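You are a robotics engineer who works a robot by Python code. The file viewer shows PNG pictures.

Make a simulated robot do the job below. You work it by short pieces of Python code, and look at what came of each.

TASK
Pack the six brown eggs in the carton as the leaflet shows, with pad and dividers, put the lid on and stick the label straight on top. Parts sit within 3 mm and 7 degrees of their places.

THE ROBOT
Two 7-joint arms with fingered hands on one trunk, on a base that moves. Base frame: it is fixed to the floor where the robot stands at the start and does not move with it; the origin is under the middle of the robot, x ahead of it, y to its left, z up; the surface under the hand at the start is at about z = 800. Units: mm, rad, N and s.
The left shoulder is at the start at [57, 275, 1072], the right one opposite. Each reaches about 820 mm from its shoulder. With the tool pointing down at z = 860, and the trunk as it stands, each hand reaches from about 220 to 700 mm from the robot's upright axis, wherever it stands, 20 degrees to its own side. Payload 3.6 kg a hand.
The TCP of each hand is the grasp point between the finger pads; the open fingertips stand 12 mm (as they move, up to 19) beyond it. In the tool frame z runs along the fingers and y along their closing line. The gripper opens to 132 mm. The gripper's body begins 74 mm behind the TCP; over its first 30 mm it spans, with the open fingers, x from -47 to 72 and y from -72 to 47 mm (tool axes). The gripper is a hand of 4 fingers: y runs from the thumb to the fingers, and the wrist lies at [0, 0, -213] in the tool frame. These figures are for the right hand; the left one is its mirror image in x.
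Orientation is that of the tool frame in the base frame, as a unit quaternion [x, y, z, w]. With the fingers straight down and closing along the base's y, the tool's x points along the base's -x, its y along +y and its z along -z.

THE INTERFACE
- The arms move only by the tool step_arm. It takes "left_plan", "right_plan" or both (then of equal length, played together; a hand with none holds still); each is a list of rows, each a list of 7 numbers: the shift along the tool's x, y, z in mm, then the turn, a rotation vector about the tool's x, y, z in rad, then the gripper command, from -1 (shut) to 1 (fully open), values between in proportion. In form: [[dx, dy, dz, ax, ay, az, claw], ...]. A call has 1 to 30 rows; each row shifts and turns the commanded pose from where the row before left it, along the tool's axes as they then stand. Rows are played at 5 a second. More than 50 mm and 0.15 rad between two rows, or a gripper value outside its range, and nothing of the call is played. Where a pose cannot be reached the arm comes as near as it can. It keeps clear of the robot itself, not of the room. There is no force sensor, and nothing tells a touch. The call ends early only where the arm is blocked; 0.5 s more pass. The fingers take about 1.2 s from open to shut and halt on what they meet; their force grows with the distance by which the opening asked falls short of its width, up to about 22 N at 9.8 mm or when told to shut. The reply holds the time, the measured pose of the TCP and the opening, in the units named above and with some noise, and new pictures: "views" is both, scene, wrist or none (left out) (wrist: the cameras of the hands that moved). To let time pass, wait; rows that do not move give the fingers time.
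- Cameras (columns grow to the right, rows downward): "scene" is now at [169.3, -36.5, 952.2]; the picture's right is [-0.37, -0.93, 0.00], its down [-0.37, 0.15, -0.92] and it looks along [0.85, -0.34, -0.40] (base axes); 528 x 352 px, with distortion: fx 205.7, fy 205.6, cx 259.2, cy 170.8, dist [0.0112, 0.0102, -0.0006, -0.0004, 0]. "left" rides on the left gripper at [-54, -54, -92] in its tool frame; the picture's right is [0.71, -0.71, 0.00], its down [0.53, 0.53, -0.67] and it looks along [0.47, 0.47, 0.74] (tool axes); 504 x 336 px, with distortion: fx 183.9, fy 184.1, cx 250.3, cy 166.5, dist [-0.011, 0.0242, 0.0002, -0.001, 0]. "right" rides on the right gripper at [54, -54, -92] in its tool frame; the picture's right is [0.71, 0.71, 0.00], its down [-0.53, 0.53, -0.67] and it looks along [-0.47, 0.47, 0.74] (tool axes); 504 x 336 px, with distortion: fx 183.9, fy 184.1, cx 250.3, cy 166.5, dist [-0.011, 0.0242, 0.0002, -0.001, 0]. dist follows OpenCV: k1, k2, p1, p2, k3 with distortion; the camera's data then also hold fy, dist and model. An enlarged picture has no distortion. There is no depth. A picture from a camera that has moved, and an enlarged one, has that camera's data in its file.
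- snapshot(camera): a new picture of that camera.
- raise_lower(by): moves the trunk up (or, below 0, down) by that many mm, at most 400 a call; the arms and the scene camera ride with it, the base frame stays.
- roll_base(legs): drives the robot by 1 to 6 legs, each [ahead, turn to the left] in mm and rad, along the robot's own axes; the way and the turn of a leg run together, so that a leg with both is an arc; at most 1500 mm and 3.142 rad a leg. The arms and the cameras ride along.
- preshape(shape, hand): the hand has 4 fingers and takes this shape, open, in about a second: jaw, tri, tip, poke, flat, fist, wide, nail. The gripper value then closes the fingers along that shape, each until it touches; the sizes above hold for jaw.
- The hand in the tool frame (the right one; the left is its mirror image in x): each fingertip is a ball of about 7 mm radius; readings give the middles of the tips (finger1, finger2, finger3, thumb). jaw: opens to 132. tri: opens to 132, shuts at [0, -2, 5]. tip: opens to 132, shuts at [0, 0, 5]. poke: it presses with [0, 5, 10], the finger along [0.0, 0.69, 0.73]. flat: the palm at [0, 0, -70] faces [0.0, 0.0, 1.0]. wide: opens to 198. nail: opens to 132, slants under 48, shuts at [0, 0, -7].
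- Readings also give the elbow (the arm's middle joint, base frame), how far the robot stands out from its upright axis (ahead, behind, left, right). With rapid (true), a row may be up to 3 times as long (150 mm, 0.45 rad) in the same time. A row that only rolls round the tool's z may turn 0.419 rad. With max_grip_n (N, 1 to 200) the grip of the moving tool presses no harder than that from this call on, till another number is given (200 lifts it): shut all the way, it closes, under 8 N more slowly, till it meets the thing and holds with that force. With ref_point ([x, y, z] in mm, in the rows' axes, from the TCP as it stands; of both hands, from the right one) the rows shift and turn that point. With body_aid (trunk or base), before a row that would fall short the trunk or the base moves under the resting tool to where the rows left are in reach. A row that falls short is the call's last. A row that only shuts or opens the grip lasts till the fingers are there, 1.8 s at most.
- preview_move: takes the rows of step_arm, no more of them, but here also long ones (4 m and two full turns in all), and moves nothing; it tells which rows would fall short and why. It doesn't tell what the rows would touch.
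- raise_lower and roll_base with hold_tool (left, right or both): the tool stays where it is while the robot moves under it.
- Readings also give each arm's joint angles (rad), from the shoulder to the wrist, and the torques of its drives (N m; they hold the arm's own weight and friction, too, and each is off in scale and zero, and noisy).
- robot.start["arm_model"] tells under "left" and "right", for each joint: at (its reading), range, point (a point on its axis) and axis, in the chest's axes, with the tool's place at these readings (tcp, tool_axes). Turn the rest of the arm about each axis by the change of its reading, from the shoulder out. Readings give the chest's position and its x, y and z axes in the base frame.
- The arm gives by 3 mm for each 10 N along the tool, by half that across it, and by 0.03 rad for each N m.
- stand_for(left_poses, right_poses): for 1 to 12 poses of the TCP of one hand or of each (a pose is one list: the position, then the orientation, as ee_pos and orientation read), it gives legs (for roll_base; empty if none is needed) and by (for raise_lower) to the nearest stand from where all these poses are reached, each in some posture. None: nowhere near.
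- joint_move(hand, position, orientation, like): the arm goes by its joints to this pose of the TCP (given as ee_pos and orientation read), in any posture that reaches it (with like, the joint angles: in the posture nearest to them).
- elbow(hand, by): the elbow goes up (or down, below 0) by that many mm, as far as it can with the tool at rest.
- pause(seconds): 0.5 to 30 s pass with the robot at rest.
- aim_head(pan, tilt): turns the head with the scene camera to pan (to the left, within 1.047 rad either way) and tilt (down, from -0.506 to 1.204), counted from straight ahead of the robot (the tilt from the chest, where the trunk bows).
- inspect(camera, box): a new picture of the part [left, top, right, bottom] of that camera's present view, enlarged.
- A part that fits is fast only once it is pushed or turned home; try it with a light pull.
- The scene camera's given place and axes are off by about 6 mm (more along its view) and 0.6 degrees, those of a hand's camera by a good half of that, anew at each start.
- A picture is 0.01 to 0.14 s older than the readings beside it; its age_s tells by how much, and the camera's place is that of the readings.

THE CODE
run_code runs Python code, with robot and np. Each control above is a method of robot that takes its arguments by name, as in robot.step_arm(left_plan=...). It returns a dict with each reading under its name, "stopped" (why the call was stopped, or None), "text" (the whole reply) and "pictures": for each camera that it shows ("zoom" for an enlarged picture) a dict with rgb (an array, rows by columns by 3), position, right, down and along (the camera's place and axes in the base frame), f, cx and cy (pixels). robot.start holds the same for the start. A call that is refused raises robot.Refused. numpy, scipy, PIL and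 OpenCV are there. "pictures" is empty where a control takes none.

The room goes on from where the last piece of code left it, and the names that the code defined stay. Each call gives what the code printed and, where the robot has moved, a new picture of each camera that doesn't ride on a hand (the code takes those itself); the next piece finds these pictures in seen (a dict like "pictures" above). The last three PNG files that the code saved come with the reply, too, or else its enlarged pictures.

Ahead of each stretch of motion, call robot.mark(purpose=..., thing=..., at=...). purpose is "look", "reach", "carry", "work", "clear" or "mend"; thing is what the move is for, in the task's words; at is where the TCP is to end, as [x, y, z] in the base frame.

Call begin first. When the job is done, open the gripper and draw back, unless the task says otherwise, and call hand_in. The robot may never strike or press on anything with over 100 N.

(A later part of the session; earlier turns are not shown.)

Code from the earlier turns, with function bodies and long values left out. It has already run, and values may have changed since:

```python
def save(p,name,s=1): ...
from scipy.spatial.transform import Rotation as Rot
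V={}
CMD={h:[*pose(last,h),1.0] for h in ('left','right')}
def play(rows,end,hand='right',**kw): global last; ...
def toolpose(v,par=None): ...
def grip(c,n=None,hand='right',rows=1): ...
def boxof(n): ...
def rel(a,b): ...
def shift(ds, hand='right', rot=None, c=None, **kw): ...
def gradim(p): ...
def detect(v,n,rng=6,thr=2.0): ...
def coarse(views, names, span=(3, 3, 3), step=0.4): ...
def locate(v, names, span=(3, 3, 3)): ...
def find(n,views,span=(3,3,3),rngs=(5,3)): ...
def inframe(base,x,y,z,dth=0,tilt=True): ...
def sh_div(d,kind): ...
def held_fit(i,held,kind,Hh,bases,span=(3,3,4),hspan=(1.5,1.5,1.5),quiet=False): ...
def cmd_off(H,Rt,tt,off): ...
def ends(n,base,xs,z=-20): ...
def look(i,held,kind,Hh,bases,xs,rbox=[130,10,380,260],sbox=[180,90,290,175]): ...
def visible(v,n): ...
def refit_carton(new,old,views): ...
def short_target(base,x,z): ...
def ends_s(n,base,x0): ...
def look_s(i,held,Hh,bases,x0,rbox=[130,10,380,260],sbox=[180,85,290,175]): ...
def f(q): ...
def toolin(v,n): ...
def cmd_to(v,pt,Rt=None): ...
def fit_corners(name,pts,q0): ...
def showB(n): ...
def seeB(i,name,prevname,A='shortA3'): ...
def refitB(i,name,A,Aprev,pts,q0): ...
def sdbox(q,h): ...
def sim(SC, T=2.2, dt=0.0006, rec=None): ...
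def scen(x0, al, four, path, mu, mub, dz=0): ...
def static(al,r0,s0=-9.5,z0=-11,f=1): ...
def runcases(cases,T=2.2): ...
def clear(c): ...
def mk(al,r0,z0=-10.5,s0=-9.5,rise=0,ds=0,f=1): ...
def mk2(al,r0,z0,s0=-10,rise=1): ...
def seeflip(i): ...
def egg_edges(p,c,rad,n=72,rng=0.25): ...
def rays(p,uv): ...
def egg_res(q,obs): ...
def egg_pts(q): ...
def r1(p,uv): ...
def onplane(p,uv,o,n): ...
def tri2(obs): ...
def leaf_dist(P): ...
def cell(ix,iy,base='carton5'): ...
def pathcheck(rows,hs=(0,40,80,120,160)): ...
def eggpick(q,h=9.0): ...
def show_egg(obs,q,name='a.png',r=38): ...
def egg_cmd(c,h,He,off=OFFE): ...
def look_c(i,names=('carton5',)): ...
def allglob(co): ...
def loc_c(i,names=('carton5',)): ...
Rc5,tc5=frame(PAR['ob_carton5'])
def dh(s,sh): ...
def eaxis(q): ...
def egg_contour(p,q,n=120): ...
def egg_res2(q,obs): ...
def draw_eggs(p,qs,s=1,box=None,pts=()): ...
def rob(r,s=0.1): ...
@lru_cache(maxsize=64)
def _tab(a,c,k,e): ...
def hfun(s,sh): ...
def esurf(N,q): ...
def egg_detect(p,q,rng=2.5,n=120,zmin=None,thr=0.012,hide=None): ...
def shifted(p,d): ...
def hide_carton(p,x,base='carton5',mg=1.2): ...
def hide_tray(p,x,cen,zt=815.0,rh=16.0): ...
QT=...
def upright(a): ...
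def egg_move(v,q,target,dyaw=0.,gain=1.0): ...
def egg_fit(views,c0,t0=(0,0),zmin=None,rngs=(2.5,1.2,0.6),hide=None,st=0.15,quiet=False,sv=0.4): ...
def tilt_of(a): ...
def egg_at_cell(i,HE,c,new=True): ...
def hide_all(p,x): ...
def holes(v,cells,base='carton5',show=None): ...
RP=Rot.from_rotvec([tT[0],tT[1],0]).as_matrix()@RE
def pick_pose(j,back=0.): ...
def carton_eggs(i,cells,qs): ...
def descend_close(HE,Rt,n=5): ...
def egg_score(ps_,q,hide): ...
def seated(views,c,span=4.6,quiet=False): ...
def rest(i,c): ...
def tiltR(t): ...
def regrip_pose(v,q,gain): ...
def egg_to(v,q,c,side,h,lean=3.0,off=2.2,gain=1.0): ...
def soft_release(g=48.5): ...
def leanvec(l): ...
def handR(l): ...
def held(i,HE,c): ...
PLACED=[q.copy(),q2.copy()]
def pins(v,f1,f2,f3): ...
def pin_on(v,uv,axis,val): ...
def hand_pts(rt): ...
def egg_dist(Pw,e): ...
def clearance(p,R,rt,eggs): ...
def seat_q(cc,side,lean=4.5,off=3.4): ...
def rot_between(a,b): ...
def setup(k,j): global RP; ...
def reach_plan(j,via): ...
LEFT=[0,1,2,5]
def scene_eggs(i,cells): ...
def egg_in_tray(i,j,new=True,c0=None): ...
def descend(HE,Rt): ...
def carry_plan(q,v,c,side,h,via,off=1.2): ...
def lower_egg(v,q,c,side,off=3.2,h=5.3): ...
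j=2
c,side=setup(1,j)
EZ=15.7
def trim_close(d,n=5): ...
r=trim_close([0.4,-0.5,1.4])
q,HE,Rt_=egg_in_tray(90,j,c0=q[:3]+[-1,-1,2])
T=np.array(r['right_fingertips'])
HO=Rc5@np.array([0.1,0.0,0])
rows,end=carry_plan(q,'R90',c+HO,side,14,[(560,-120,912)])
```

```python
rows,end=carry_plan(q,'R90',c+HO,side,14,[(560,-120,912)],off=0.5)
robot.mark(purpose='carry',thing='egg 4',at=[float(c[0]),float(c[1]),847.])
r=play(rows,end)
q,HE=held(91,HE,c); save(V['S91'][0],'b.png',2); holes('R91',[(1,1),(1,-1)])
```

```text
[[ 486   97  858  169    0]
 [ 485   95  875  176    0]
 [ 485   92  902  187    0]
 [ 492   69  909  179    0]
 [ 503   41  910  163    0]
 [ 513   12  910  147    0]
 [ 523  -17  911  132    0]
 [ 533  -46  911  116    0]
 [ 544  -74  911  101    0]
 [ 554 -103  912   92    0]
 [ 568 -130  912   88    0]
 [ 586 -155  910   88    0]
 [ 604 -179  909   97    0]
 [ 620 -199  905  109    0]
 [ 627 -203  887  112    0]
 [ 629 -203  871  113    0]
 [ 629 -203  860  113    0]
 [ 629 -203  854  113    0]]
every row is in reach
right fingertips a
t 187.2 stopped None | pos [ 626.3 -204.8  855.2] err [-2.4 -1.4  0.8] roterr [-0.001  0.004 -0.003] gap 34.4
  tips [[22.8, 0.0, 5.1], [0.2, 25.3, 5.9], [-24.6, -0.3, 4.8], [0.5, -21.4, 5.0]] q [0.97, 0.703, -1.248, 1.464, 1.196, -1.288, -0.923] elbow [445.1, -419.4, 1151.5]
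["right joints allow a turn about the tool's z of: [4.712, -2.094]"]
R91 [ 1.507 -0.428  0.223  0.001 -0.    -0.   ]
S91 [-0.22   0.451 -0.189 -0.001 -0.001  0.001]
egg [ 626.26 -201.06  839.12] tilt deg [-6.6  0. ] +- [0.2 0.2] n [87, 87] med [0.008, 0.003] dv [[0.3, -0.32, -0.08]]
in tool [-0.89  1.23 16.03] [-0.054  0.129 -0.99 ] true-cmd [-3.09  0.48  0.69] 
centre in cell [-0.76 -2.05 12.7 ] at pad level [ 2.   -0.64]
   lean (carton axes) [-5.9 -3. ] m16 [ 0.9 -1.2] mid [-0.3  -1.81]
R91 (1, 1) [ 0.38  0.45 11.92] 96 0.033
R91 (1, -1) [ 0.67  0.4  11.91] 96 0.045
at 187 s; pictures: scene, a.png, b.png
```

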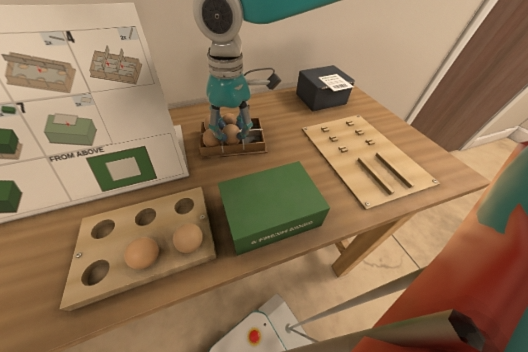

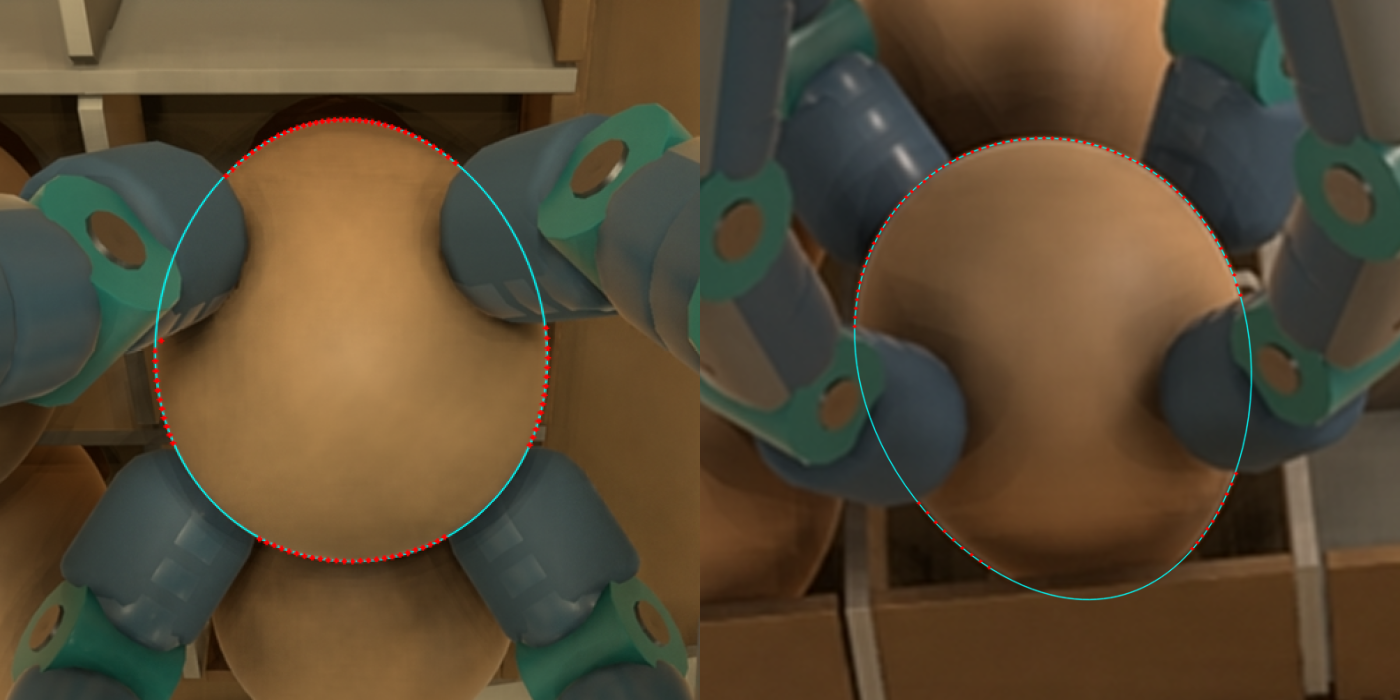

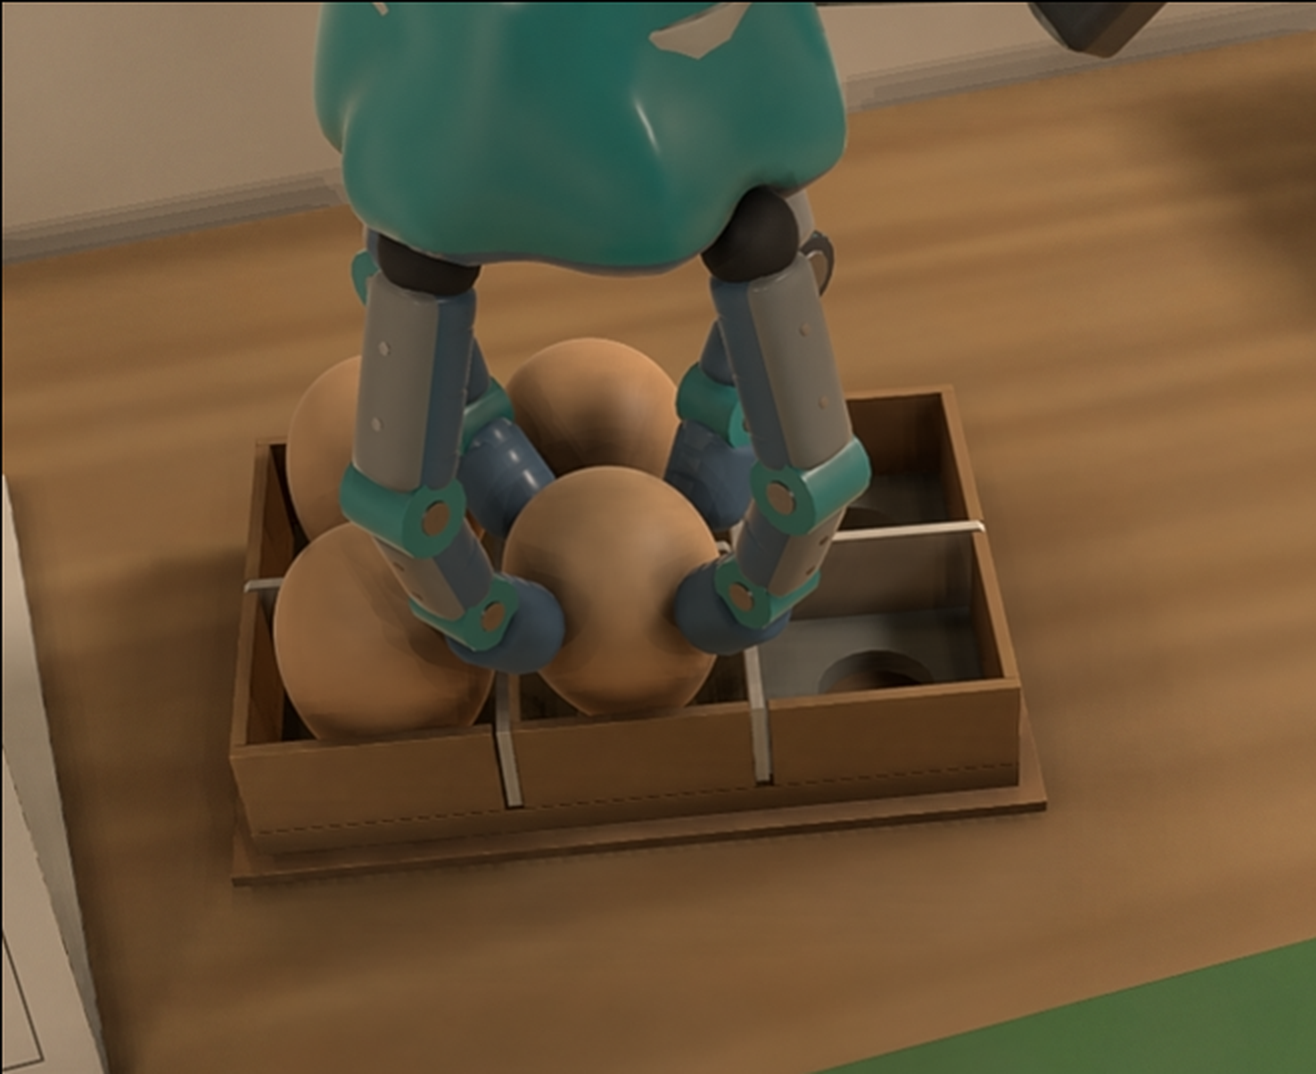

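```python
def lower_egg(v,q,c,side,off=3.2,h=5.4,lean=3.8,gain=0.95):
    pc,Rc_=egg_to(v,q,c+HO,side,h,lean=lean,off=off,gain=gain); p0,R0=CMD['right'][:2]; d=pc-p0
    rows=[]; p,R=p0,R0; w=Rot.from_matrix(Rc_@R0.T).as_rotvec()
    for pn,fr in ((p0+d*[.5,.5,.25],.6),(p0+d*[.9,.9,.6],1),(p0+d*[1,1,.88],1),(pc,1)):
        Rn=Rot.from_rotvec(w*fr).as_matrix()@R0
        rows.append(list(R.T@(pn-p))+list(Rot.from_matrix(R.T@Rn).as_rotvec())+[-1.0]); p,R=pn,Rn
    return play(rows,[pc,Rc_,-1.0])
HO=Rc5@np.array([0.6,0.3,0])
r=lower_egg('R91',q,c,side,off=3.3,h=5.6)
q,HE=held(92,HE,c); holes('R92',[(1,1),(1,-1)])
```

```text
t 188.3 stopped None | pos [ 627.8 -204.6  847.7] err [-1.  -1.3  0.5] roterr [0.001 0.005 0.005] gap 34.3
  tips [[22.8, 0.0, 5.1], [0.2, 25.3, 5.9], [-24.6, -0.3, 4.8], [0.5, -21.4, 5.0]] q [0.937, 0.719, -1.23, 1.468, 1.197, -1.227, -0.96] elbow [433.9, -428.8, 1146.0]
["right joints allow a turn about the tool's z of: [4.712, -2.094]"]
R92 [ 0.707  0.456  0.239  0.002  0.001 -0.001]
S92 [-0.242  0.491 -0.224 -0.001 -0.001  0.001]
egg [ 626.95 -200.23  831.61] tilt deg [-3.  -1.4] +- [0.2 0.2] n [71, 72] med [0.041, 0.037] dv [[0.23, -0.54, 0.47]]
in tool [-0.74  1.13 15.82] [-0.043  0.123 -0.991] true-cmd [-2.68  0.54  0.09] 
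centre in cell [-1.81 -1.82  5.2 ] at pad level [-0.86 -0.57]
   lean (carton axes) [-2.  -2.7] m16 [-1.24 -1.07] mid [-1.65 -1.61]
R92 (1, 1) [ 0.38 -0.01 12.  ] 96 0.082
R92 (1, -1) [ 0.64  0.22 11.92] 96 0.048
at 188 s; pictures: scene, a.png
```

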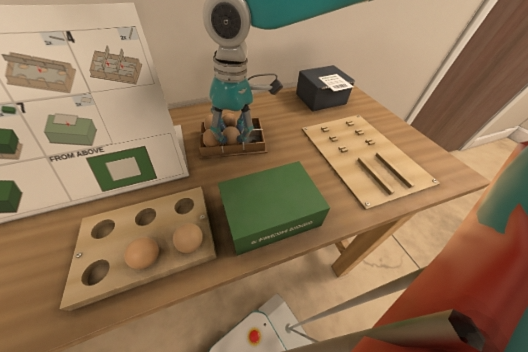

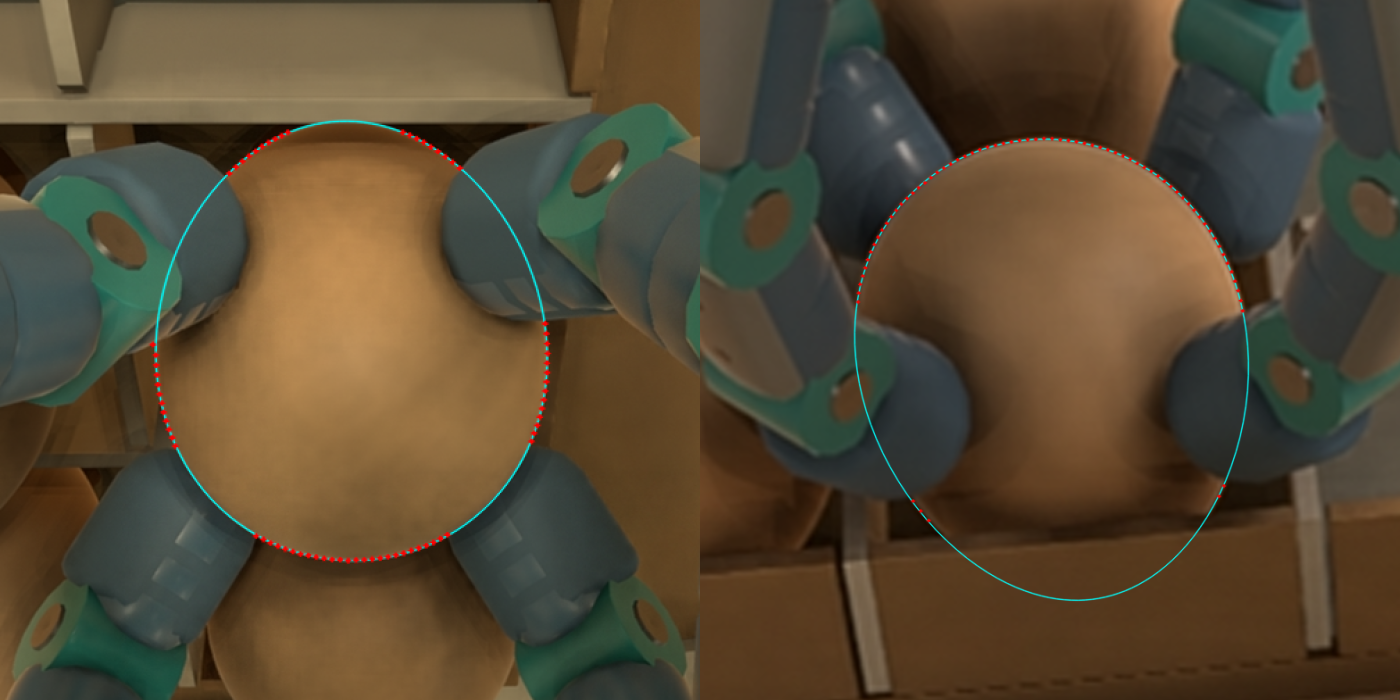

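```python
d=Rc5@np.array([-0.6,-0.65,0.25]); r=shift([d])
q,HE=held(93,HE,c); holes('R93',[(1,1),(1,-1)])
pt,Rt_=toolpose('R93'); print('clearance at release',clearance(pt,Rt_,29.5,PLACED))
```

```text
t 189.0 stopped None | pos [ 627.6 -204.4  847.9] err [-0.9 -1.9  0.5] roterr [0.    0.007 0.003] gap 34.4
  tips [[22.8, 0.0, 5.1], [0.2, 25.3, 5.9], [-24.6, -0.3, 4.8], [0.5, -21.4, 5.0]] q [0.937, 0.719, -1.232, 1.47, 1.197, -1.229, -0.958] elbow [433.9, -428.8, 1146.0]
["right joints allow a turn about the tool's z of: [4.712, -2.094]"]
R93 [ 0.87   0.391 -0.647  0.    -0.001 -0.001]
S93 [-0.237  0.452 -0.147 -0.001 -0.001  0.001]
egg [ 626.74 -200.38  832.31] tilt deg [-3.4 -1.5] +- [0.2 0.2] n [72, 73] med [0.015, 0.047] dv [[0.13, -0.13, 0.01]]
in tool [-0.79  1.19 16.01] [-0.045  0.13  -0.991] true-cmd [-2.65 -0.53  0.7 ] 
centre in cell [-1.58 -1.94  5.89] at pad level [-0.48 -0.57]
   lean (carton axes) [-2.3 -2.9] m16 [-0.92 -1.11] mid [-1.4  -1.71]
R93 (1, 1) [ 0.35  0.36 11.91] 96 0.039
R93 (1, -1) [ 0.63  0.29 11.9 ] 96 0.039
clearance at release (np.float64(4.617660716146286), np.float64(4.246281808307003))
at 189 s; pictures: scene, a.png
```

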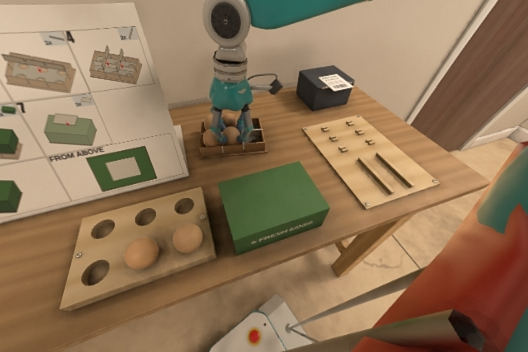

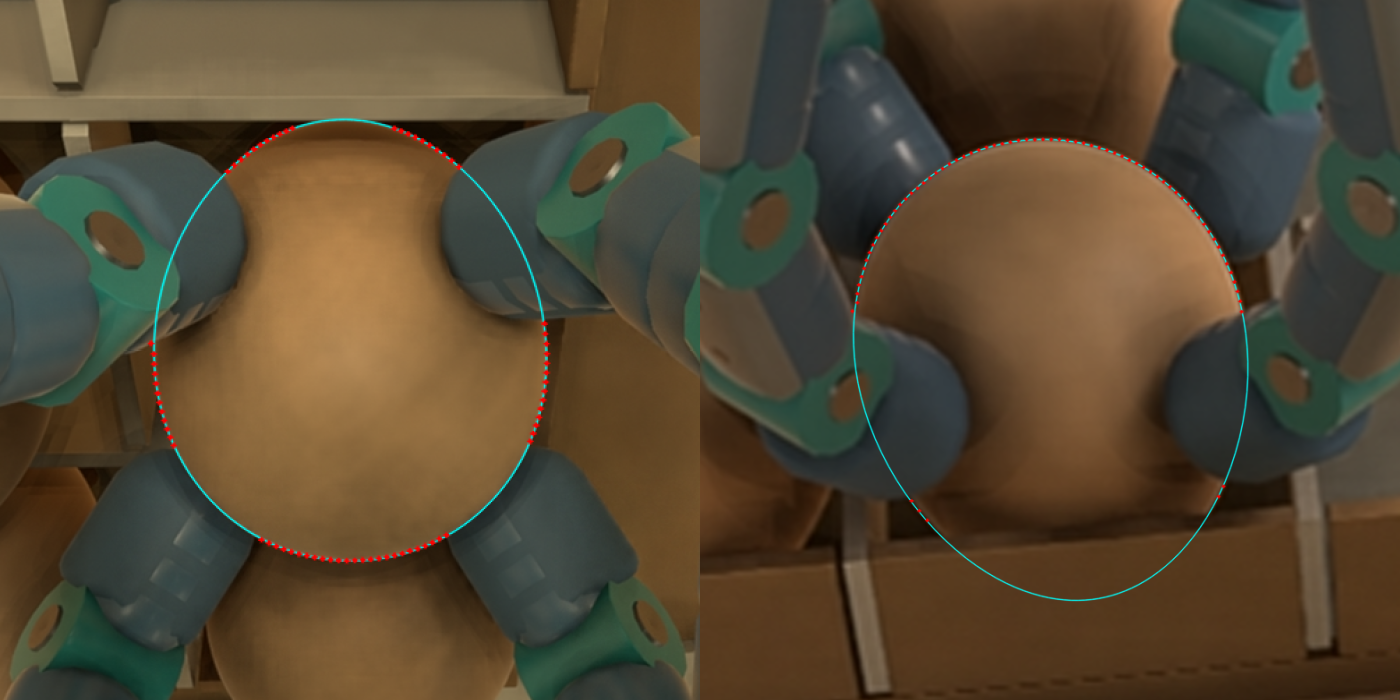

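```python
robot.mark(purpose='clear',thing='egg 4',at=[float(c[0]),float(c[1]),880.])
r=soft_release(46.5)
q=rest(94,c); save(V['R94'][0],'b.png'); holes('R94',[(1,1),(1,-1)])
```

```text
t 190.5 stopped None | pos [ 627.6 -204.1  847.8] err [-0.9 -1.6  0.4] roterr [0.    0.007 0.003] gap 44.8
  tips [[28.6, 0.3, 5.4], [-0.5, 30.2, 4.8], [-28.7, -0.8, 5.7], [0.7, -30.1, 6.0]] q [0.937, 0.719, -1.232, 1.468, 1.197, -1.229, -0.958] elbow [436.3, -427.1, 1147.4]
["right joints allow a turn about the tool's z of: [4.712, -2.094]"]
R94 [ 1.105 -0.422 -0.295  0.    -0.001 -0.   ]
S94 [-0.267  0.35  -0.073 -0.001 -0.001  0.001]
egg [ 627.15 -198.69  832.05] tilt deg [-6.1 -1. ] +- [0.2 0.2] n [120, 81] med [0.045, 0.001] dv [[-0.08, -0.15, 0.22]]
   centre in cell [-3.27 -2.35  5.63] lean (carton axes) deg [-4.9 -3.6] total 6.1 tip curvature centre [-1.46 -1.01] mid [-2.88 -2.06]
   in tool [-1.57  2.37 16.16]
R94 (1, 1) [ 0.34  0.31 11.93] 96 0.041
R94 (1, -1) [ 0.58  0.23 11.91] 96 0.04
at 191 s; pictures: scene, a.png, b.png
```

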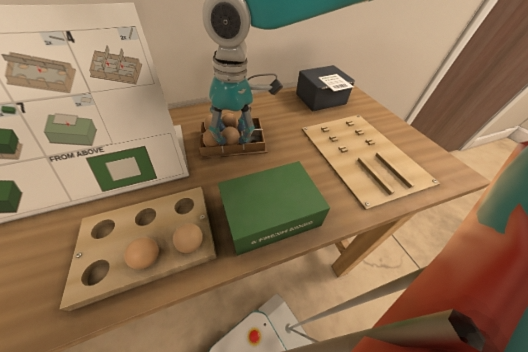

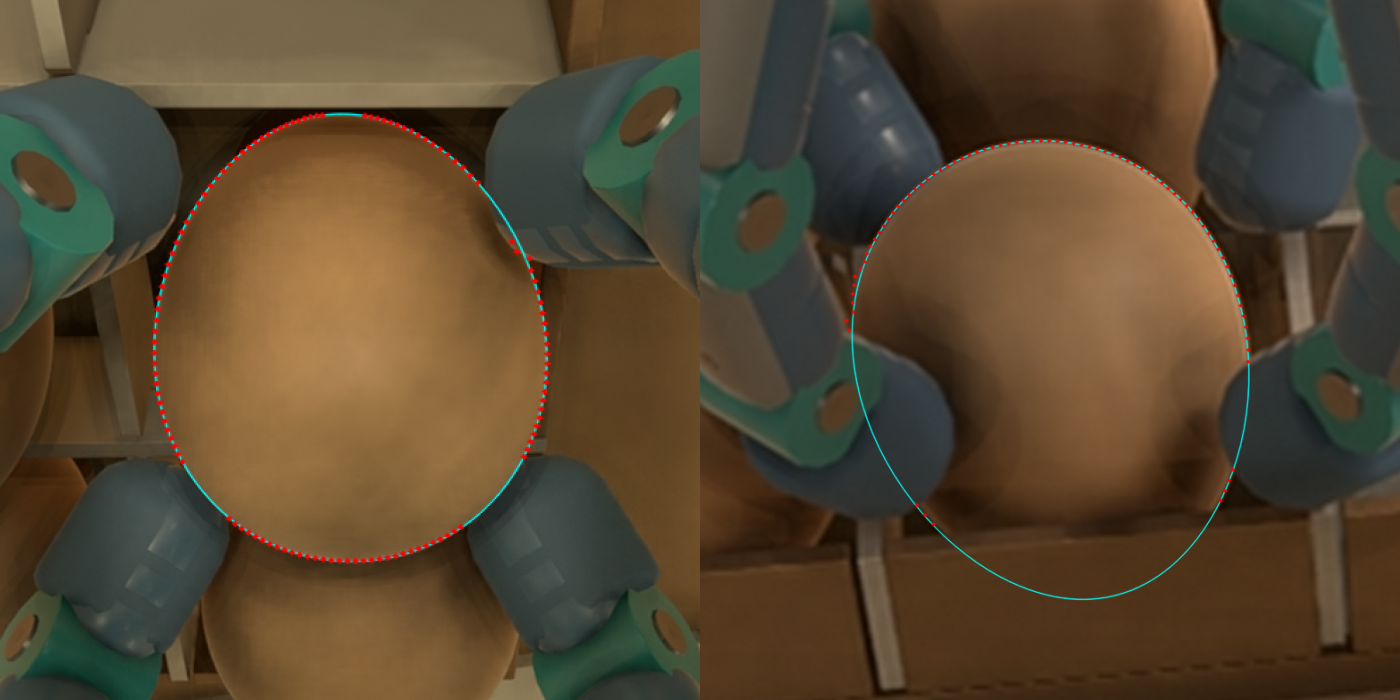

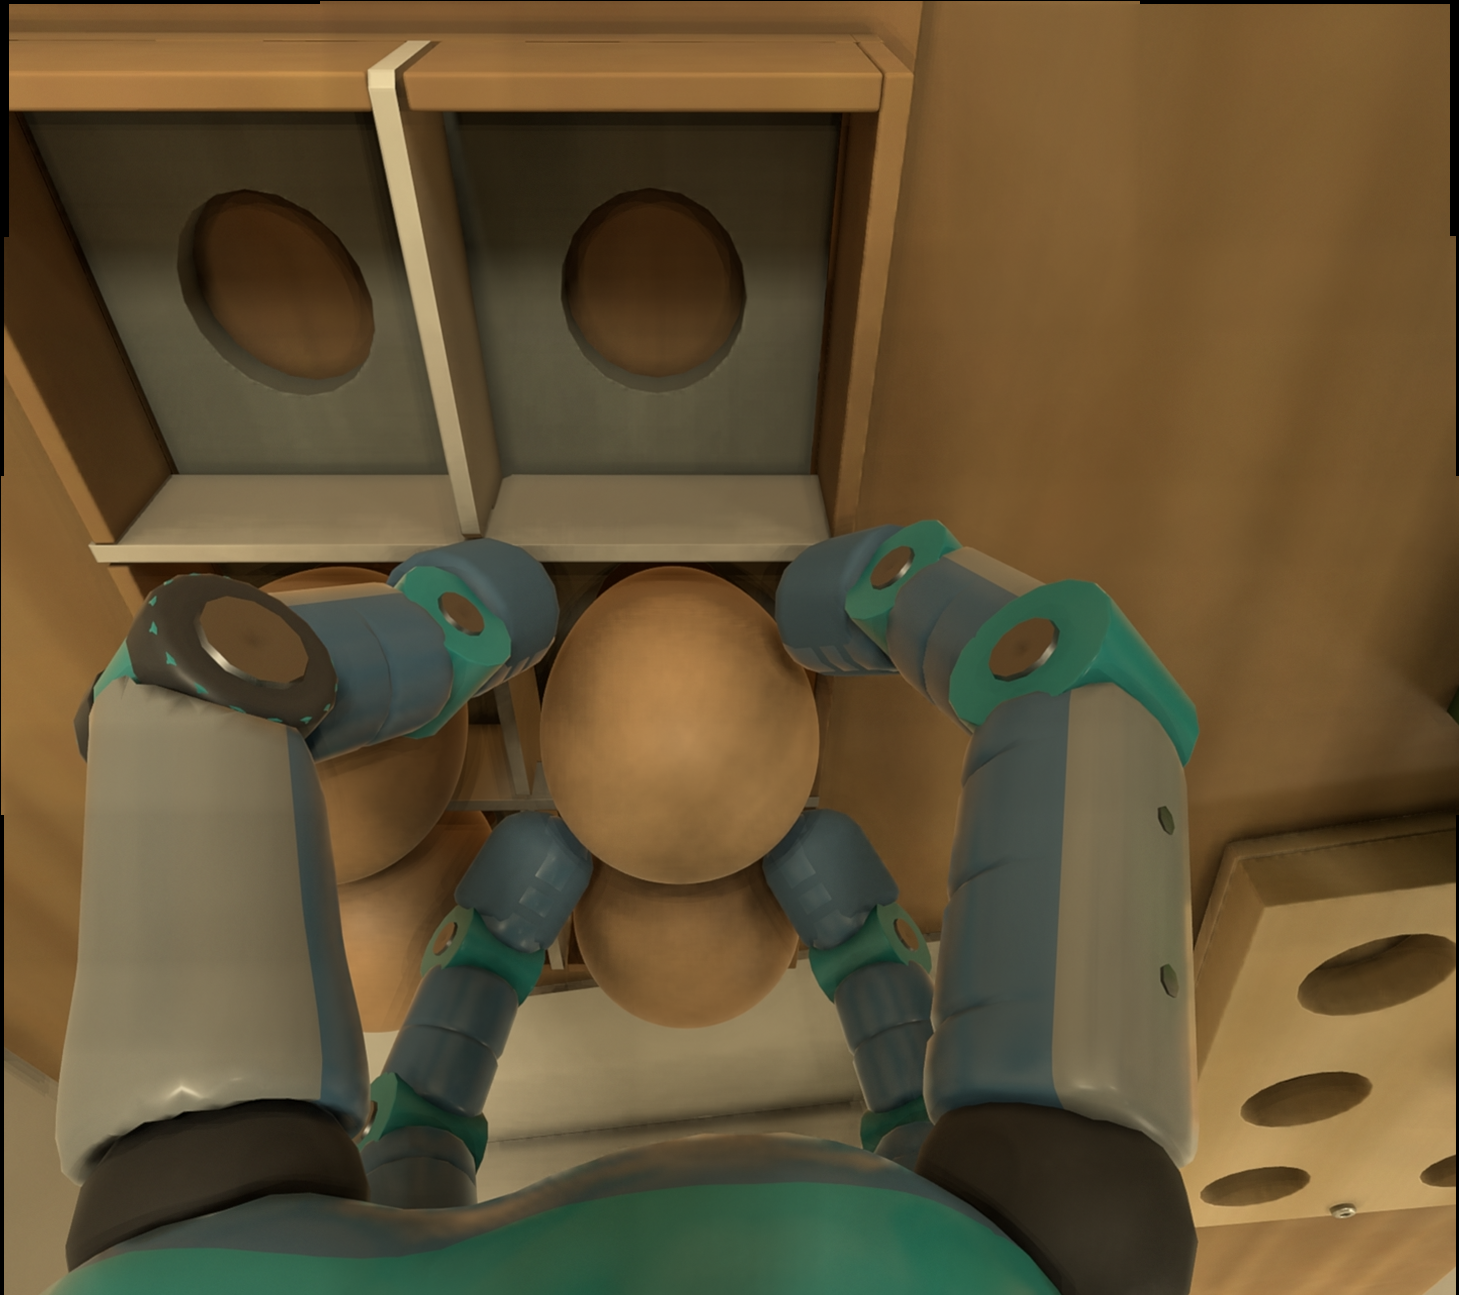

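```python
PLACED.append(q.copy()); LEFT.remove(2); HO=Rc5@np.array([0.0,0.2,0])
j=1; c,side=setup(2,j)
rows,end=reach_plan(j,[])
print(clearance(QT[j][:3]-RP[:,2]*EZ,RP,34.5,[QT[k] for k in LEFT if k!=j]))
```

```text
[[ 628 -203  859  113   46]
 [ 623 -204  884  113   48]
 [ 603 -195  903  111   54]
 [ 583 -167  903   97   54]
 [ 563 -138  903   93   54]
 [ 543 -109  903  100   54]
 [ 522  -80  902  116   55]
 [ 502  -51  902  138   55]
 [ 482  -23  902  163   55]
 [ 462    5  902  186   55]
 [ 457   21  891  189   56]
 [ 461   29  877  182   56]
 [ 462   32  871  179   56]]
every row is in reach
right fingertips a
(np.float64(7.644513048986479), np.float64(-0.7677365298660561))
at 191 s; pictures: scene
```

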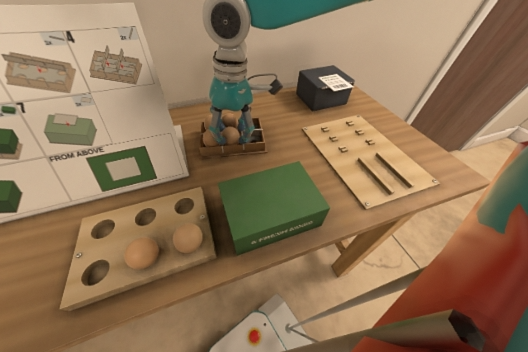

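```python
robot.mark(purpose='reach',thing='egg 5',at=[float(x) for x in pick_pose(j)])
r=play(rows,end); assert r['stopped'] is None
q,HE,Rt_=egg_in_tray(95,j)
scene_eggs(95,[(-1,1),(-1,-1),(0,1),(0,-1)])
assert np.hypot(*HE[0][:2])<5 and abs(HE[0][2]-EZ-22)<4
r=descend(HE,Rt_)
q,HE,Rt_=egg_in_tray(96,j,c0=q[:3])
assert np.hypot(*HE[0][:2])<2.5 and abs(HE[0][2]-EZ)<3
d=(HE[0]-[0,0,EZ])*0.7
r=trim_close(d) if np.linalg.norm(d)>0.9 else grip(-1,5)
q,HE,Rt_=egg_in_tray(97,j,c0=q[:3])
rows,end=carry_plan(q,'R97',c+HO,side,14,[(570,-150,912)],off=0.8)
```

```text
t 193.5 stopped None | pos [460.9  30.3 873.8] err [-1.6 -1.6  3. ] roterr [-0.003  0.003  0.005] gap 54.0
  tips [[34.0, 0.2, 5.9], [-0.6, 34.4, 5.7], [-34.9, -0.1, 5.1], [0.5, -34.3, 5.3]] q [0.956, 0.232, -1.44, 1.848, 0.667, -1.51, -0.098] elbow [445.9, -284.2, 1093.1]
["right joints allow a turn about the tool's z of: [2.793, -3.491]"]
egg [471.87  37.74 836.33] tilt deg [ 4.2 -9.3] +- [0.1 0.1] n [125] med [0.049] dv []
in tool [-1.3   0.6  40.56] [-0.096  0.026 -0.995]
(-1, 1)
   centre in cell [ 3.58 -2.64  7.79] lean (carton axes) deg [ 6.5 -9.7] total 11.8 tip curvature centre [1.18 0.91] mid [ 3.07 -1.88]
(-1, -1)
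   centre in cell [ 3.45 -1.4   4.5 ] lean (carton axes) deg [ 7.7 -3.5] total 8.5 tip curvature centre [ 0.63 -0.12] mid [ 2.85 -1.13]
(0, 1)
   centre in cell [-3.27  2.56  5.51] lean (carton axes) deg [-4.6  5.1] total 6.9 tip curvature centre [-1.57  0.7 ] mid [-2.9   2.16]
(0, -1)
   centre in cell [-3.09 -3.29  6.55] lean (carton axes) deg [-5.5 -6.1] total 8.3 tip curvature centre [-1.09 -1.04] mid [-2.66 -2.81]
t 194.5 stopped None | pos [470.3  34.  849.7] err [ 0.8 -1.9  2.5] roterr [-0.003  0.003  0.005] gap 54.0
  tips [[34.0, 0.2, 5.9], [-0.6, 34.4, 5.7], [-34.9, -0.1, 5.1], [0.5, -34.3, 5.3]] q [0.935, 0.211, -1.463, 1.758, 0.642, -1.442, -0.129] elbow [439.8, -281.9, 1087.2]
["right joints allow a turn about the tool's z of: [2.793, -3.316]"]
egg [472.05  36.7  834.99] tilt deg [ 4.2 -9.2] +- [0.1 0.1] n [116] med [0.05] dv []
in tool [ 0.68 -0.05 14.7 ] [-0.095  0.025 -0.995]
t 195.8 stopped None | pos [470.5  33.9 850.2] err [ 1. -2.  3.] roterr [-0.003  0.003  0.005] gap 33.9
  tips [[23.9, -0.2, 6.5], [-0.4, 25.2, 5.6], [-25.1, 0.4, 4.7], [-0.2, -23.8, 5.8]] q [0.935, 0.211, -1.463, 1.759, 0.642, -1.442, -0.127] elbow [439.8, -281.9, 1087.2]
["right joints allow a turn about the tool's z of: [2.793, -3.316]"]
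egg [472.43  36.97 835.23] tilt deg [ 4.1 -9.2] +- [0.1 0.1] n [77] med [0.048] dv []
in tool [ 0.5   0.23 15.03] [-0.096  0.025 -0.995]
[[ 468   35  855  169    0]
 [ 467   34  872  176    0]
 [ 466   31  897  186    0]
 [ 477   13  907  178    0]
 [ 492  -14  908  159    0]
 [ 507  -40  909  140    0]
 [ 522  -66  910  121    0]
 [ 537  -92  910  106    0]
 [ 552 -118  911   97    0]
 [ 567 -144  912   96    0]
 [ 583 -170  911  101    0]
 [ 599 -196  910  114    0]
 [ 615 -221  910  132    0]
 [ 631 -246  909  153    0]
 [ 644 -265  903  168    0]
 [ 650 -267  885  171    0]
 [ 651 -268  870  171    0]
 [ 651 -268  859  171    0]
 [ 651 -268  854  172    0]]
every row is in reach
right fingertips a
at 196 s; pictures: scene, b.png, a.png
```

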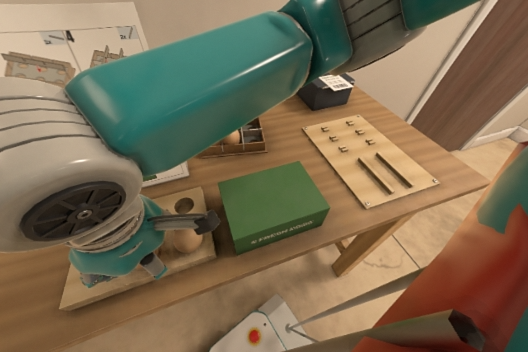

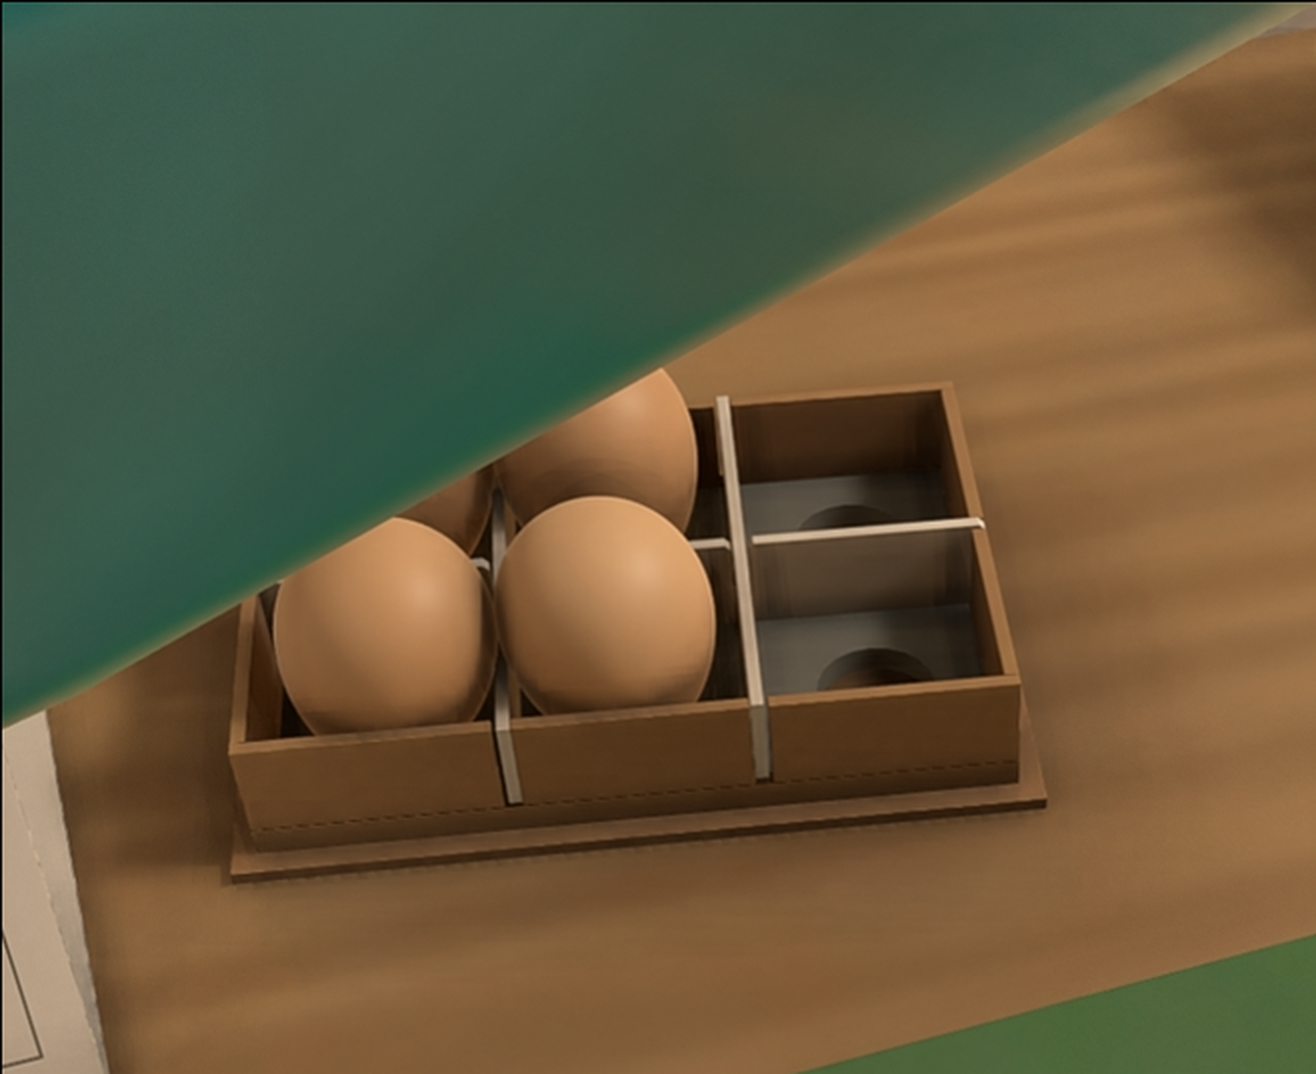

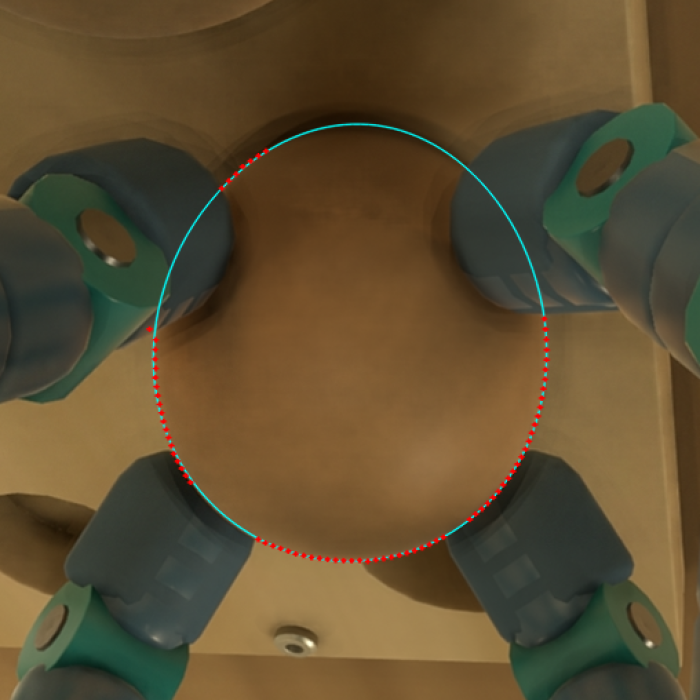

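```python
robot.mark(purpose='carry',thing='egg 5',at=[float(c[0]),float(c[1]),847.])
r=play(rows,end)
q,HE=held(98,HE,c); save(V['S98'][0],'b.png',2)
```

```text
t 200.0 stopped None | pos [ 651.2 -270.5  854.9] err [-0.3 -2.7  0.8] roterr [-0.002  0.004  0.001] gap 32.9
  tips [[23.9, -0.2, 6.5], [-0.4, 25.2, 5.6], [-25.1, 0.4, 4.7], [0.4, -23.7, 6.5]] q [0.944, 0.796, -1.204, 1.381, 1.257, -1.257, -1.117] elbow [430.4, -445.7, 1159.0]
["right joints allow a turn about the tool's z of: [5.061, -1.92]"]
R98 [ 0.803  1.157 -0.221 -0.     0.001  0.002]
S98 [-0.155  0.144 -0.084 -0.002 -0.001  0.001]
egg [ 648.15 -267.89  839.53] tilt deg [-3.4  5.7] +- [0.2 0.2] n [90, 82] med [0.047, 0.046] dv [[0.15, -0.15, -0.47]]
in tool [ 0.12  0.57 15.67] [-0.131  0.05  -0.99 ] true-cmd [-3.19 -0.99  1.04] 
centre in cell [ 0.03 -0.27 13.12] at pad level [ 2.71 -1.92]
   lean (carton axes) [-5.7  3.5] m16 [ 1.64 -1.26] mid [ 0.48 -0.55]
at 200 s; pictures: scene, a.png, b.png
```

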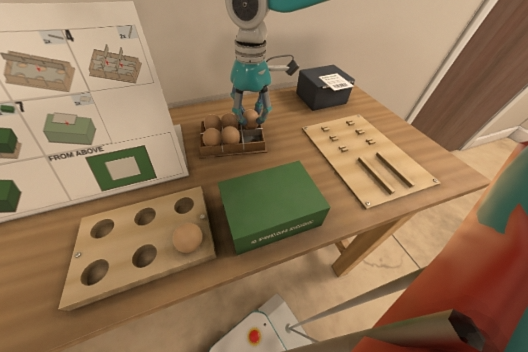

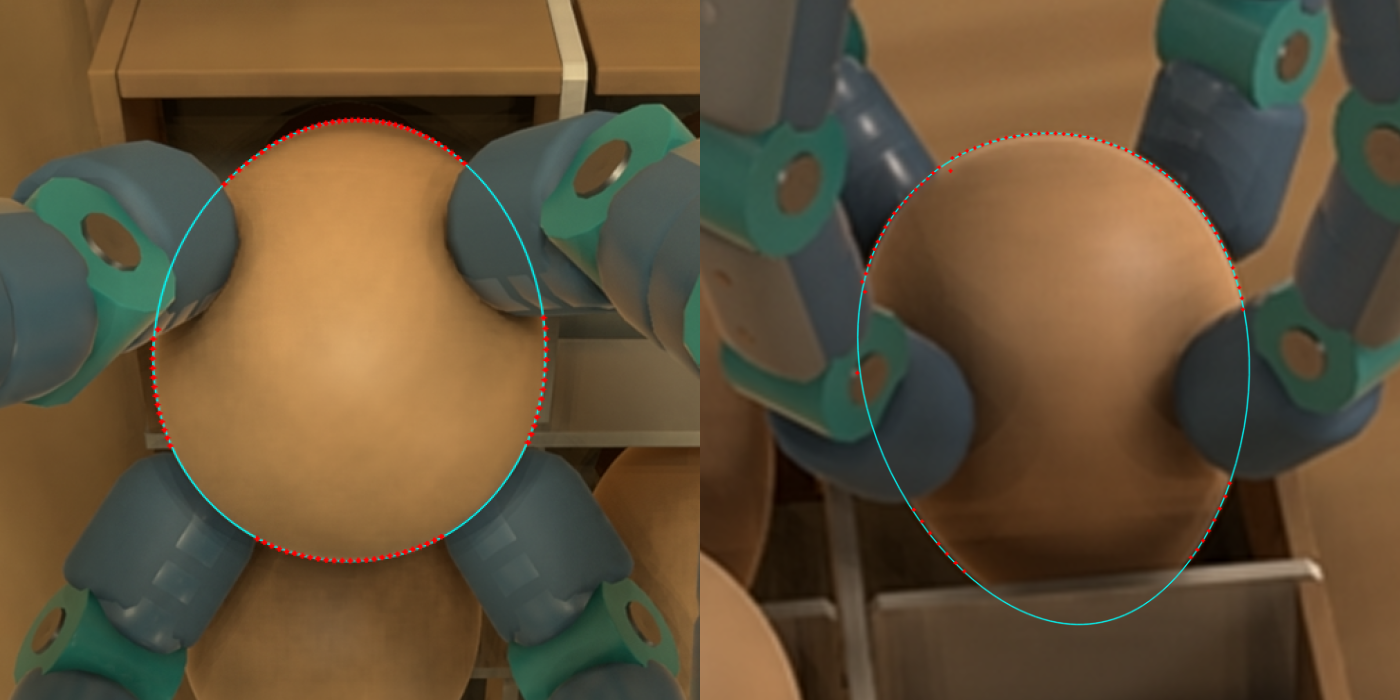

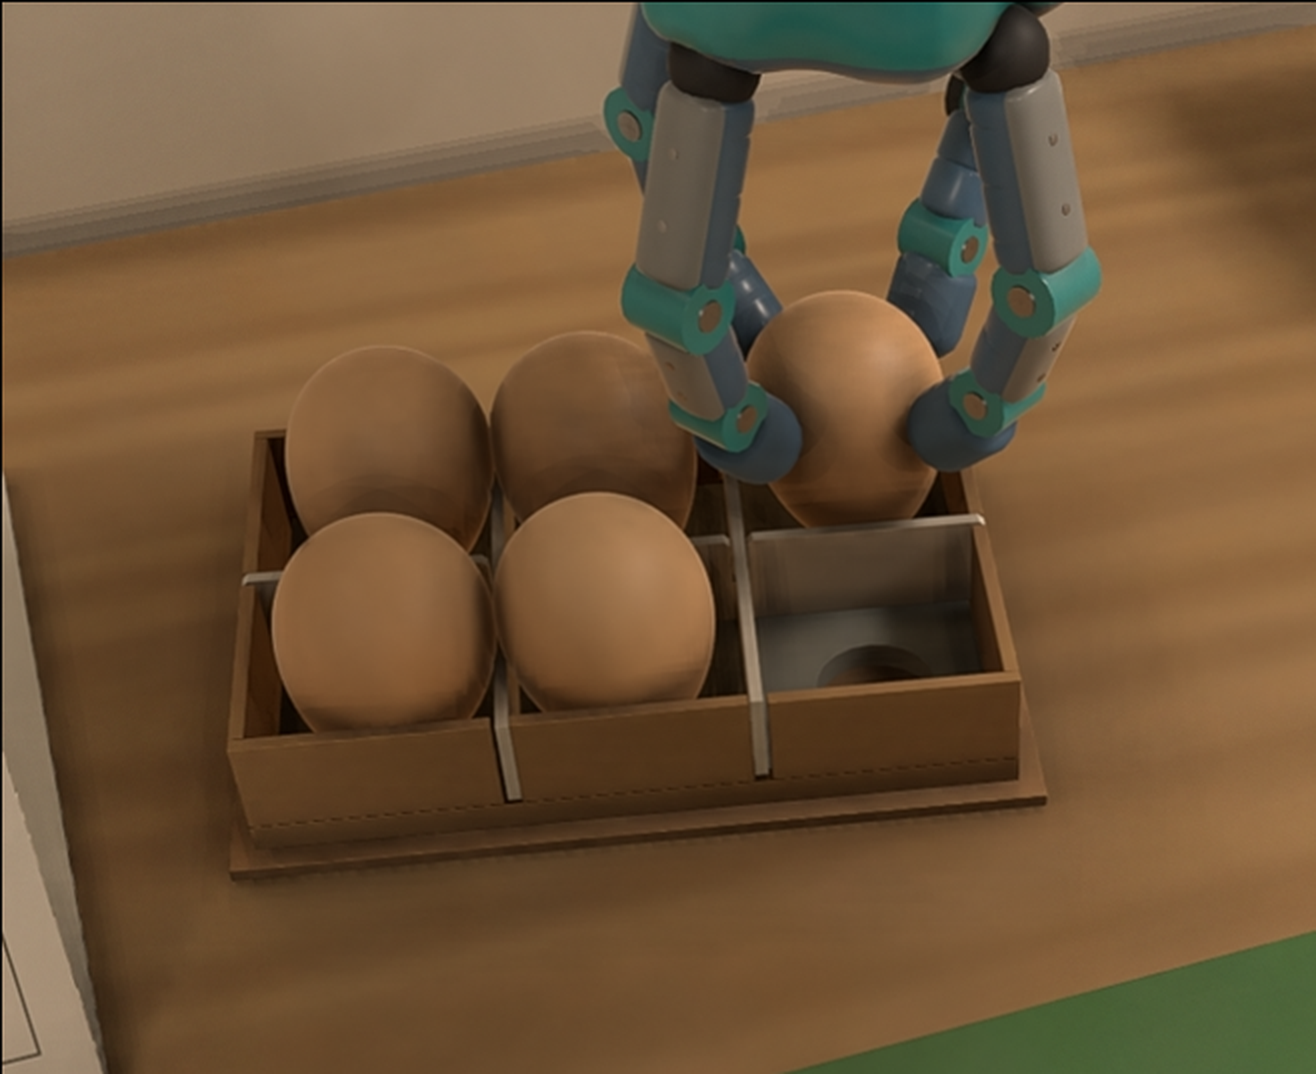

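```python
HO=Rc5@np.array([0.1,0.3,0])
r=lower_egg('R98',q,c,side,off=3.6,h=5.5,lean=3.7)
q,HE=held(99,HE,c)
pt,Rt_=toolpose('R99'); print('clearance at release',clearance(pt,Rt_,30,PLACED))
```

```text
t 201.3 stopped None | pos [ 651.9 -269.6  847.8] err [-2.9 -1.9  1.3] roterr [-0.003  0.006  0.003] gap 33.0
  tips [[23.9, -0.2, 6.5], [-0.4, 25.2, 5.6], [-25.1, 0.4, 4.7], [0.4, -23.7, 6.5]] q [0.916, 0.805, -1.19, 1.381, 1.246, -1.197, -1.133] elbow [424.4, -446.4, 1154.4]
["right joints allow a turn about the tool's z of: [5.061, -1.92]"]
R99 [1.212 0.159 0.104 0.001 0.002 0.002]
S99 [-0.137  0.247 -0.157 -0.001 -0.001  0.001]
egg [ 651.77 -266.86  832.07] tilt deg [-0.8  3.9] +- [0.2 0.2] n [88, 69] med [0.046, 0.055] dv [[0.01, -0.1, -0.11]]
in tool [ 0.13  0.55 15.55] [-0.13   0.044 -0.991] true-cmd [-3.42 -0.71  1.07] 
centre in cell [-2.55  2.46  5.66] at pad level [-1.37  1.  ]
   lean (carton axes) [-2.5  3.1] m16 [-1.84  1.59] mid [-2.35  2.22]
clearance at release (np.float64(7.482284527011874), np.float64(3.7451934208996818))
at 201 s; pictures: scene, a.png
```

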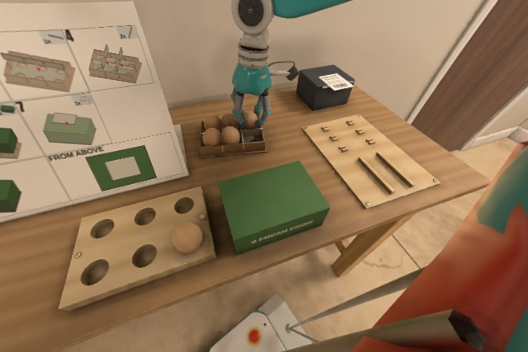

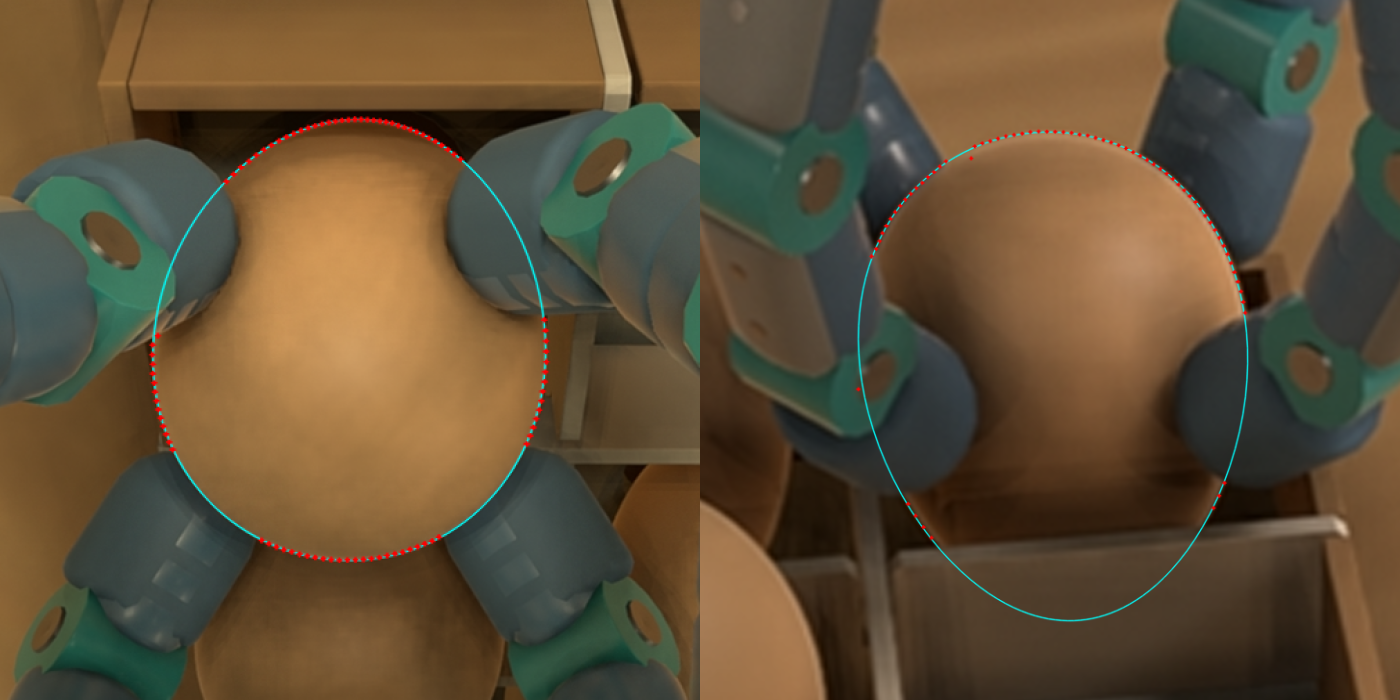

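```python
robot.mark(purpose='clear',thing='egg 5',at=[float(c[0]),float(c[1]),880.])
r=soft_release(48)
q=rest(100,c); save(V['S100'][0],'b.png',2)
```

```text
t 203.0 stopped None | pos [ 652.1 -269.2  846.9] err [-2.7 -1.5  0.4] roterr [-0.003  0.006  0.003] gap 46.0
  tips [[30.6, -0.2, 4.7], [0.4, 31.3, 6.1], [-29.8, -0.2, 4.5], [0.1, -30.7, 6.2]] q [0.916, 0.803, -1.19, 1.377, 1.248, -1.197, -1.134] elbow [424.4, -446.4, 1154.4]
["right joints allow a turn about the tool's z of: [5.061, -1.92]"]
R100 [ 0.922 -0.013 -0.188  0.001  0.001  0.002]
S100 [-0.156  0.207 -0.144 -0.001 -0.001  0.001]
egg [ 652.84 -266.88  831.86] tilt deg [-0.5  6.1] +- [0.2 0.2] n [141, 77] med [0.04, 0.09] dv [[0.25, -0.24, -0.17]]
   centre in cell [-3.02  3.43  5.45] lean (carton axes) deg [-3.2  5.2] total 6.1 tip curvature centre [-1.84  1.53] mid [-2.77  3.02]
   in tool [-0.3   0.29 15.66]
at 203 s; pictures: scene, a.png, b.png
```

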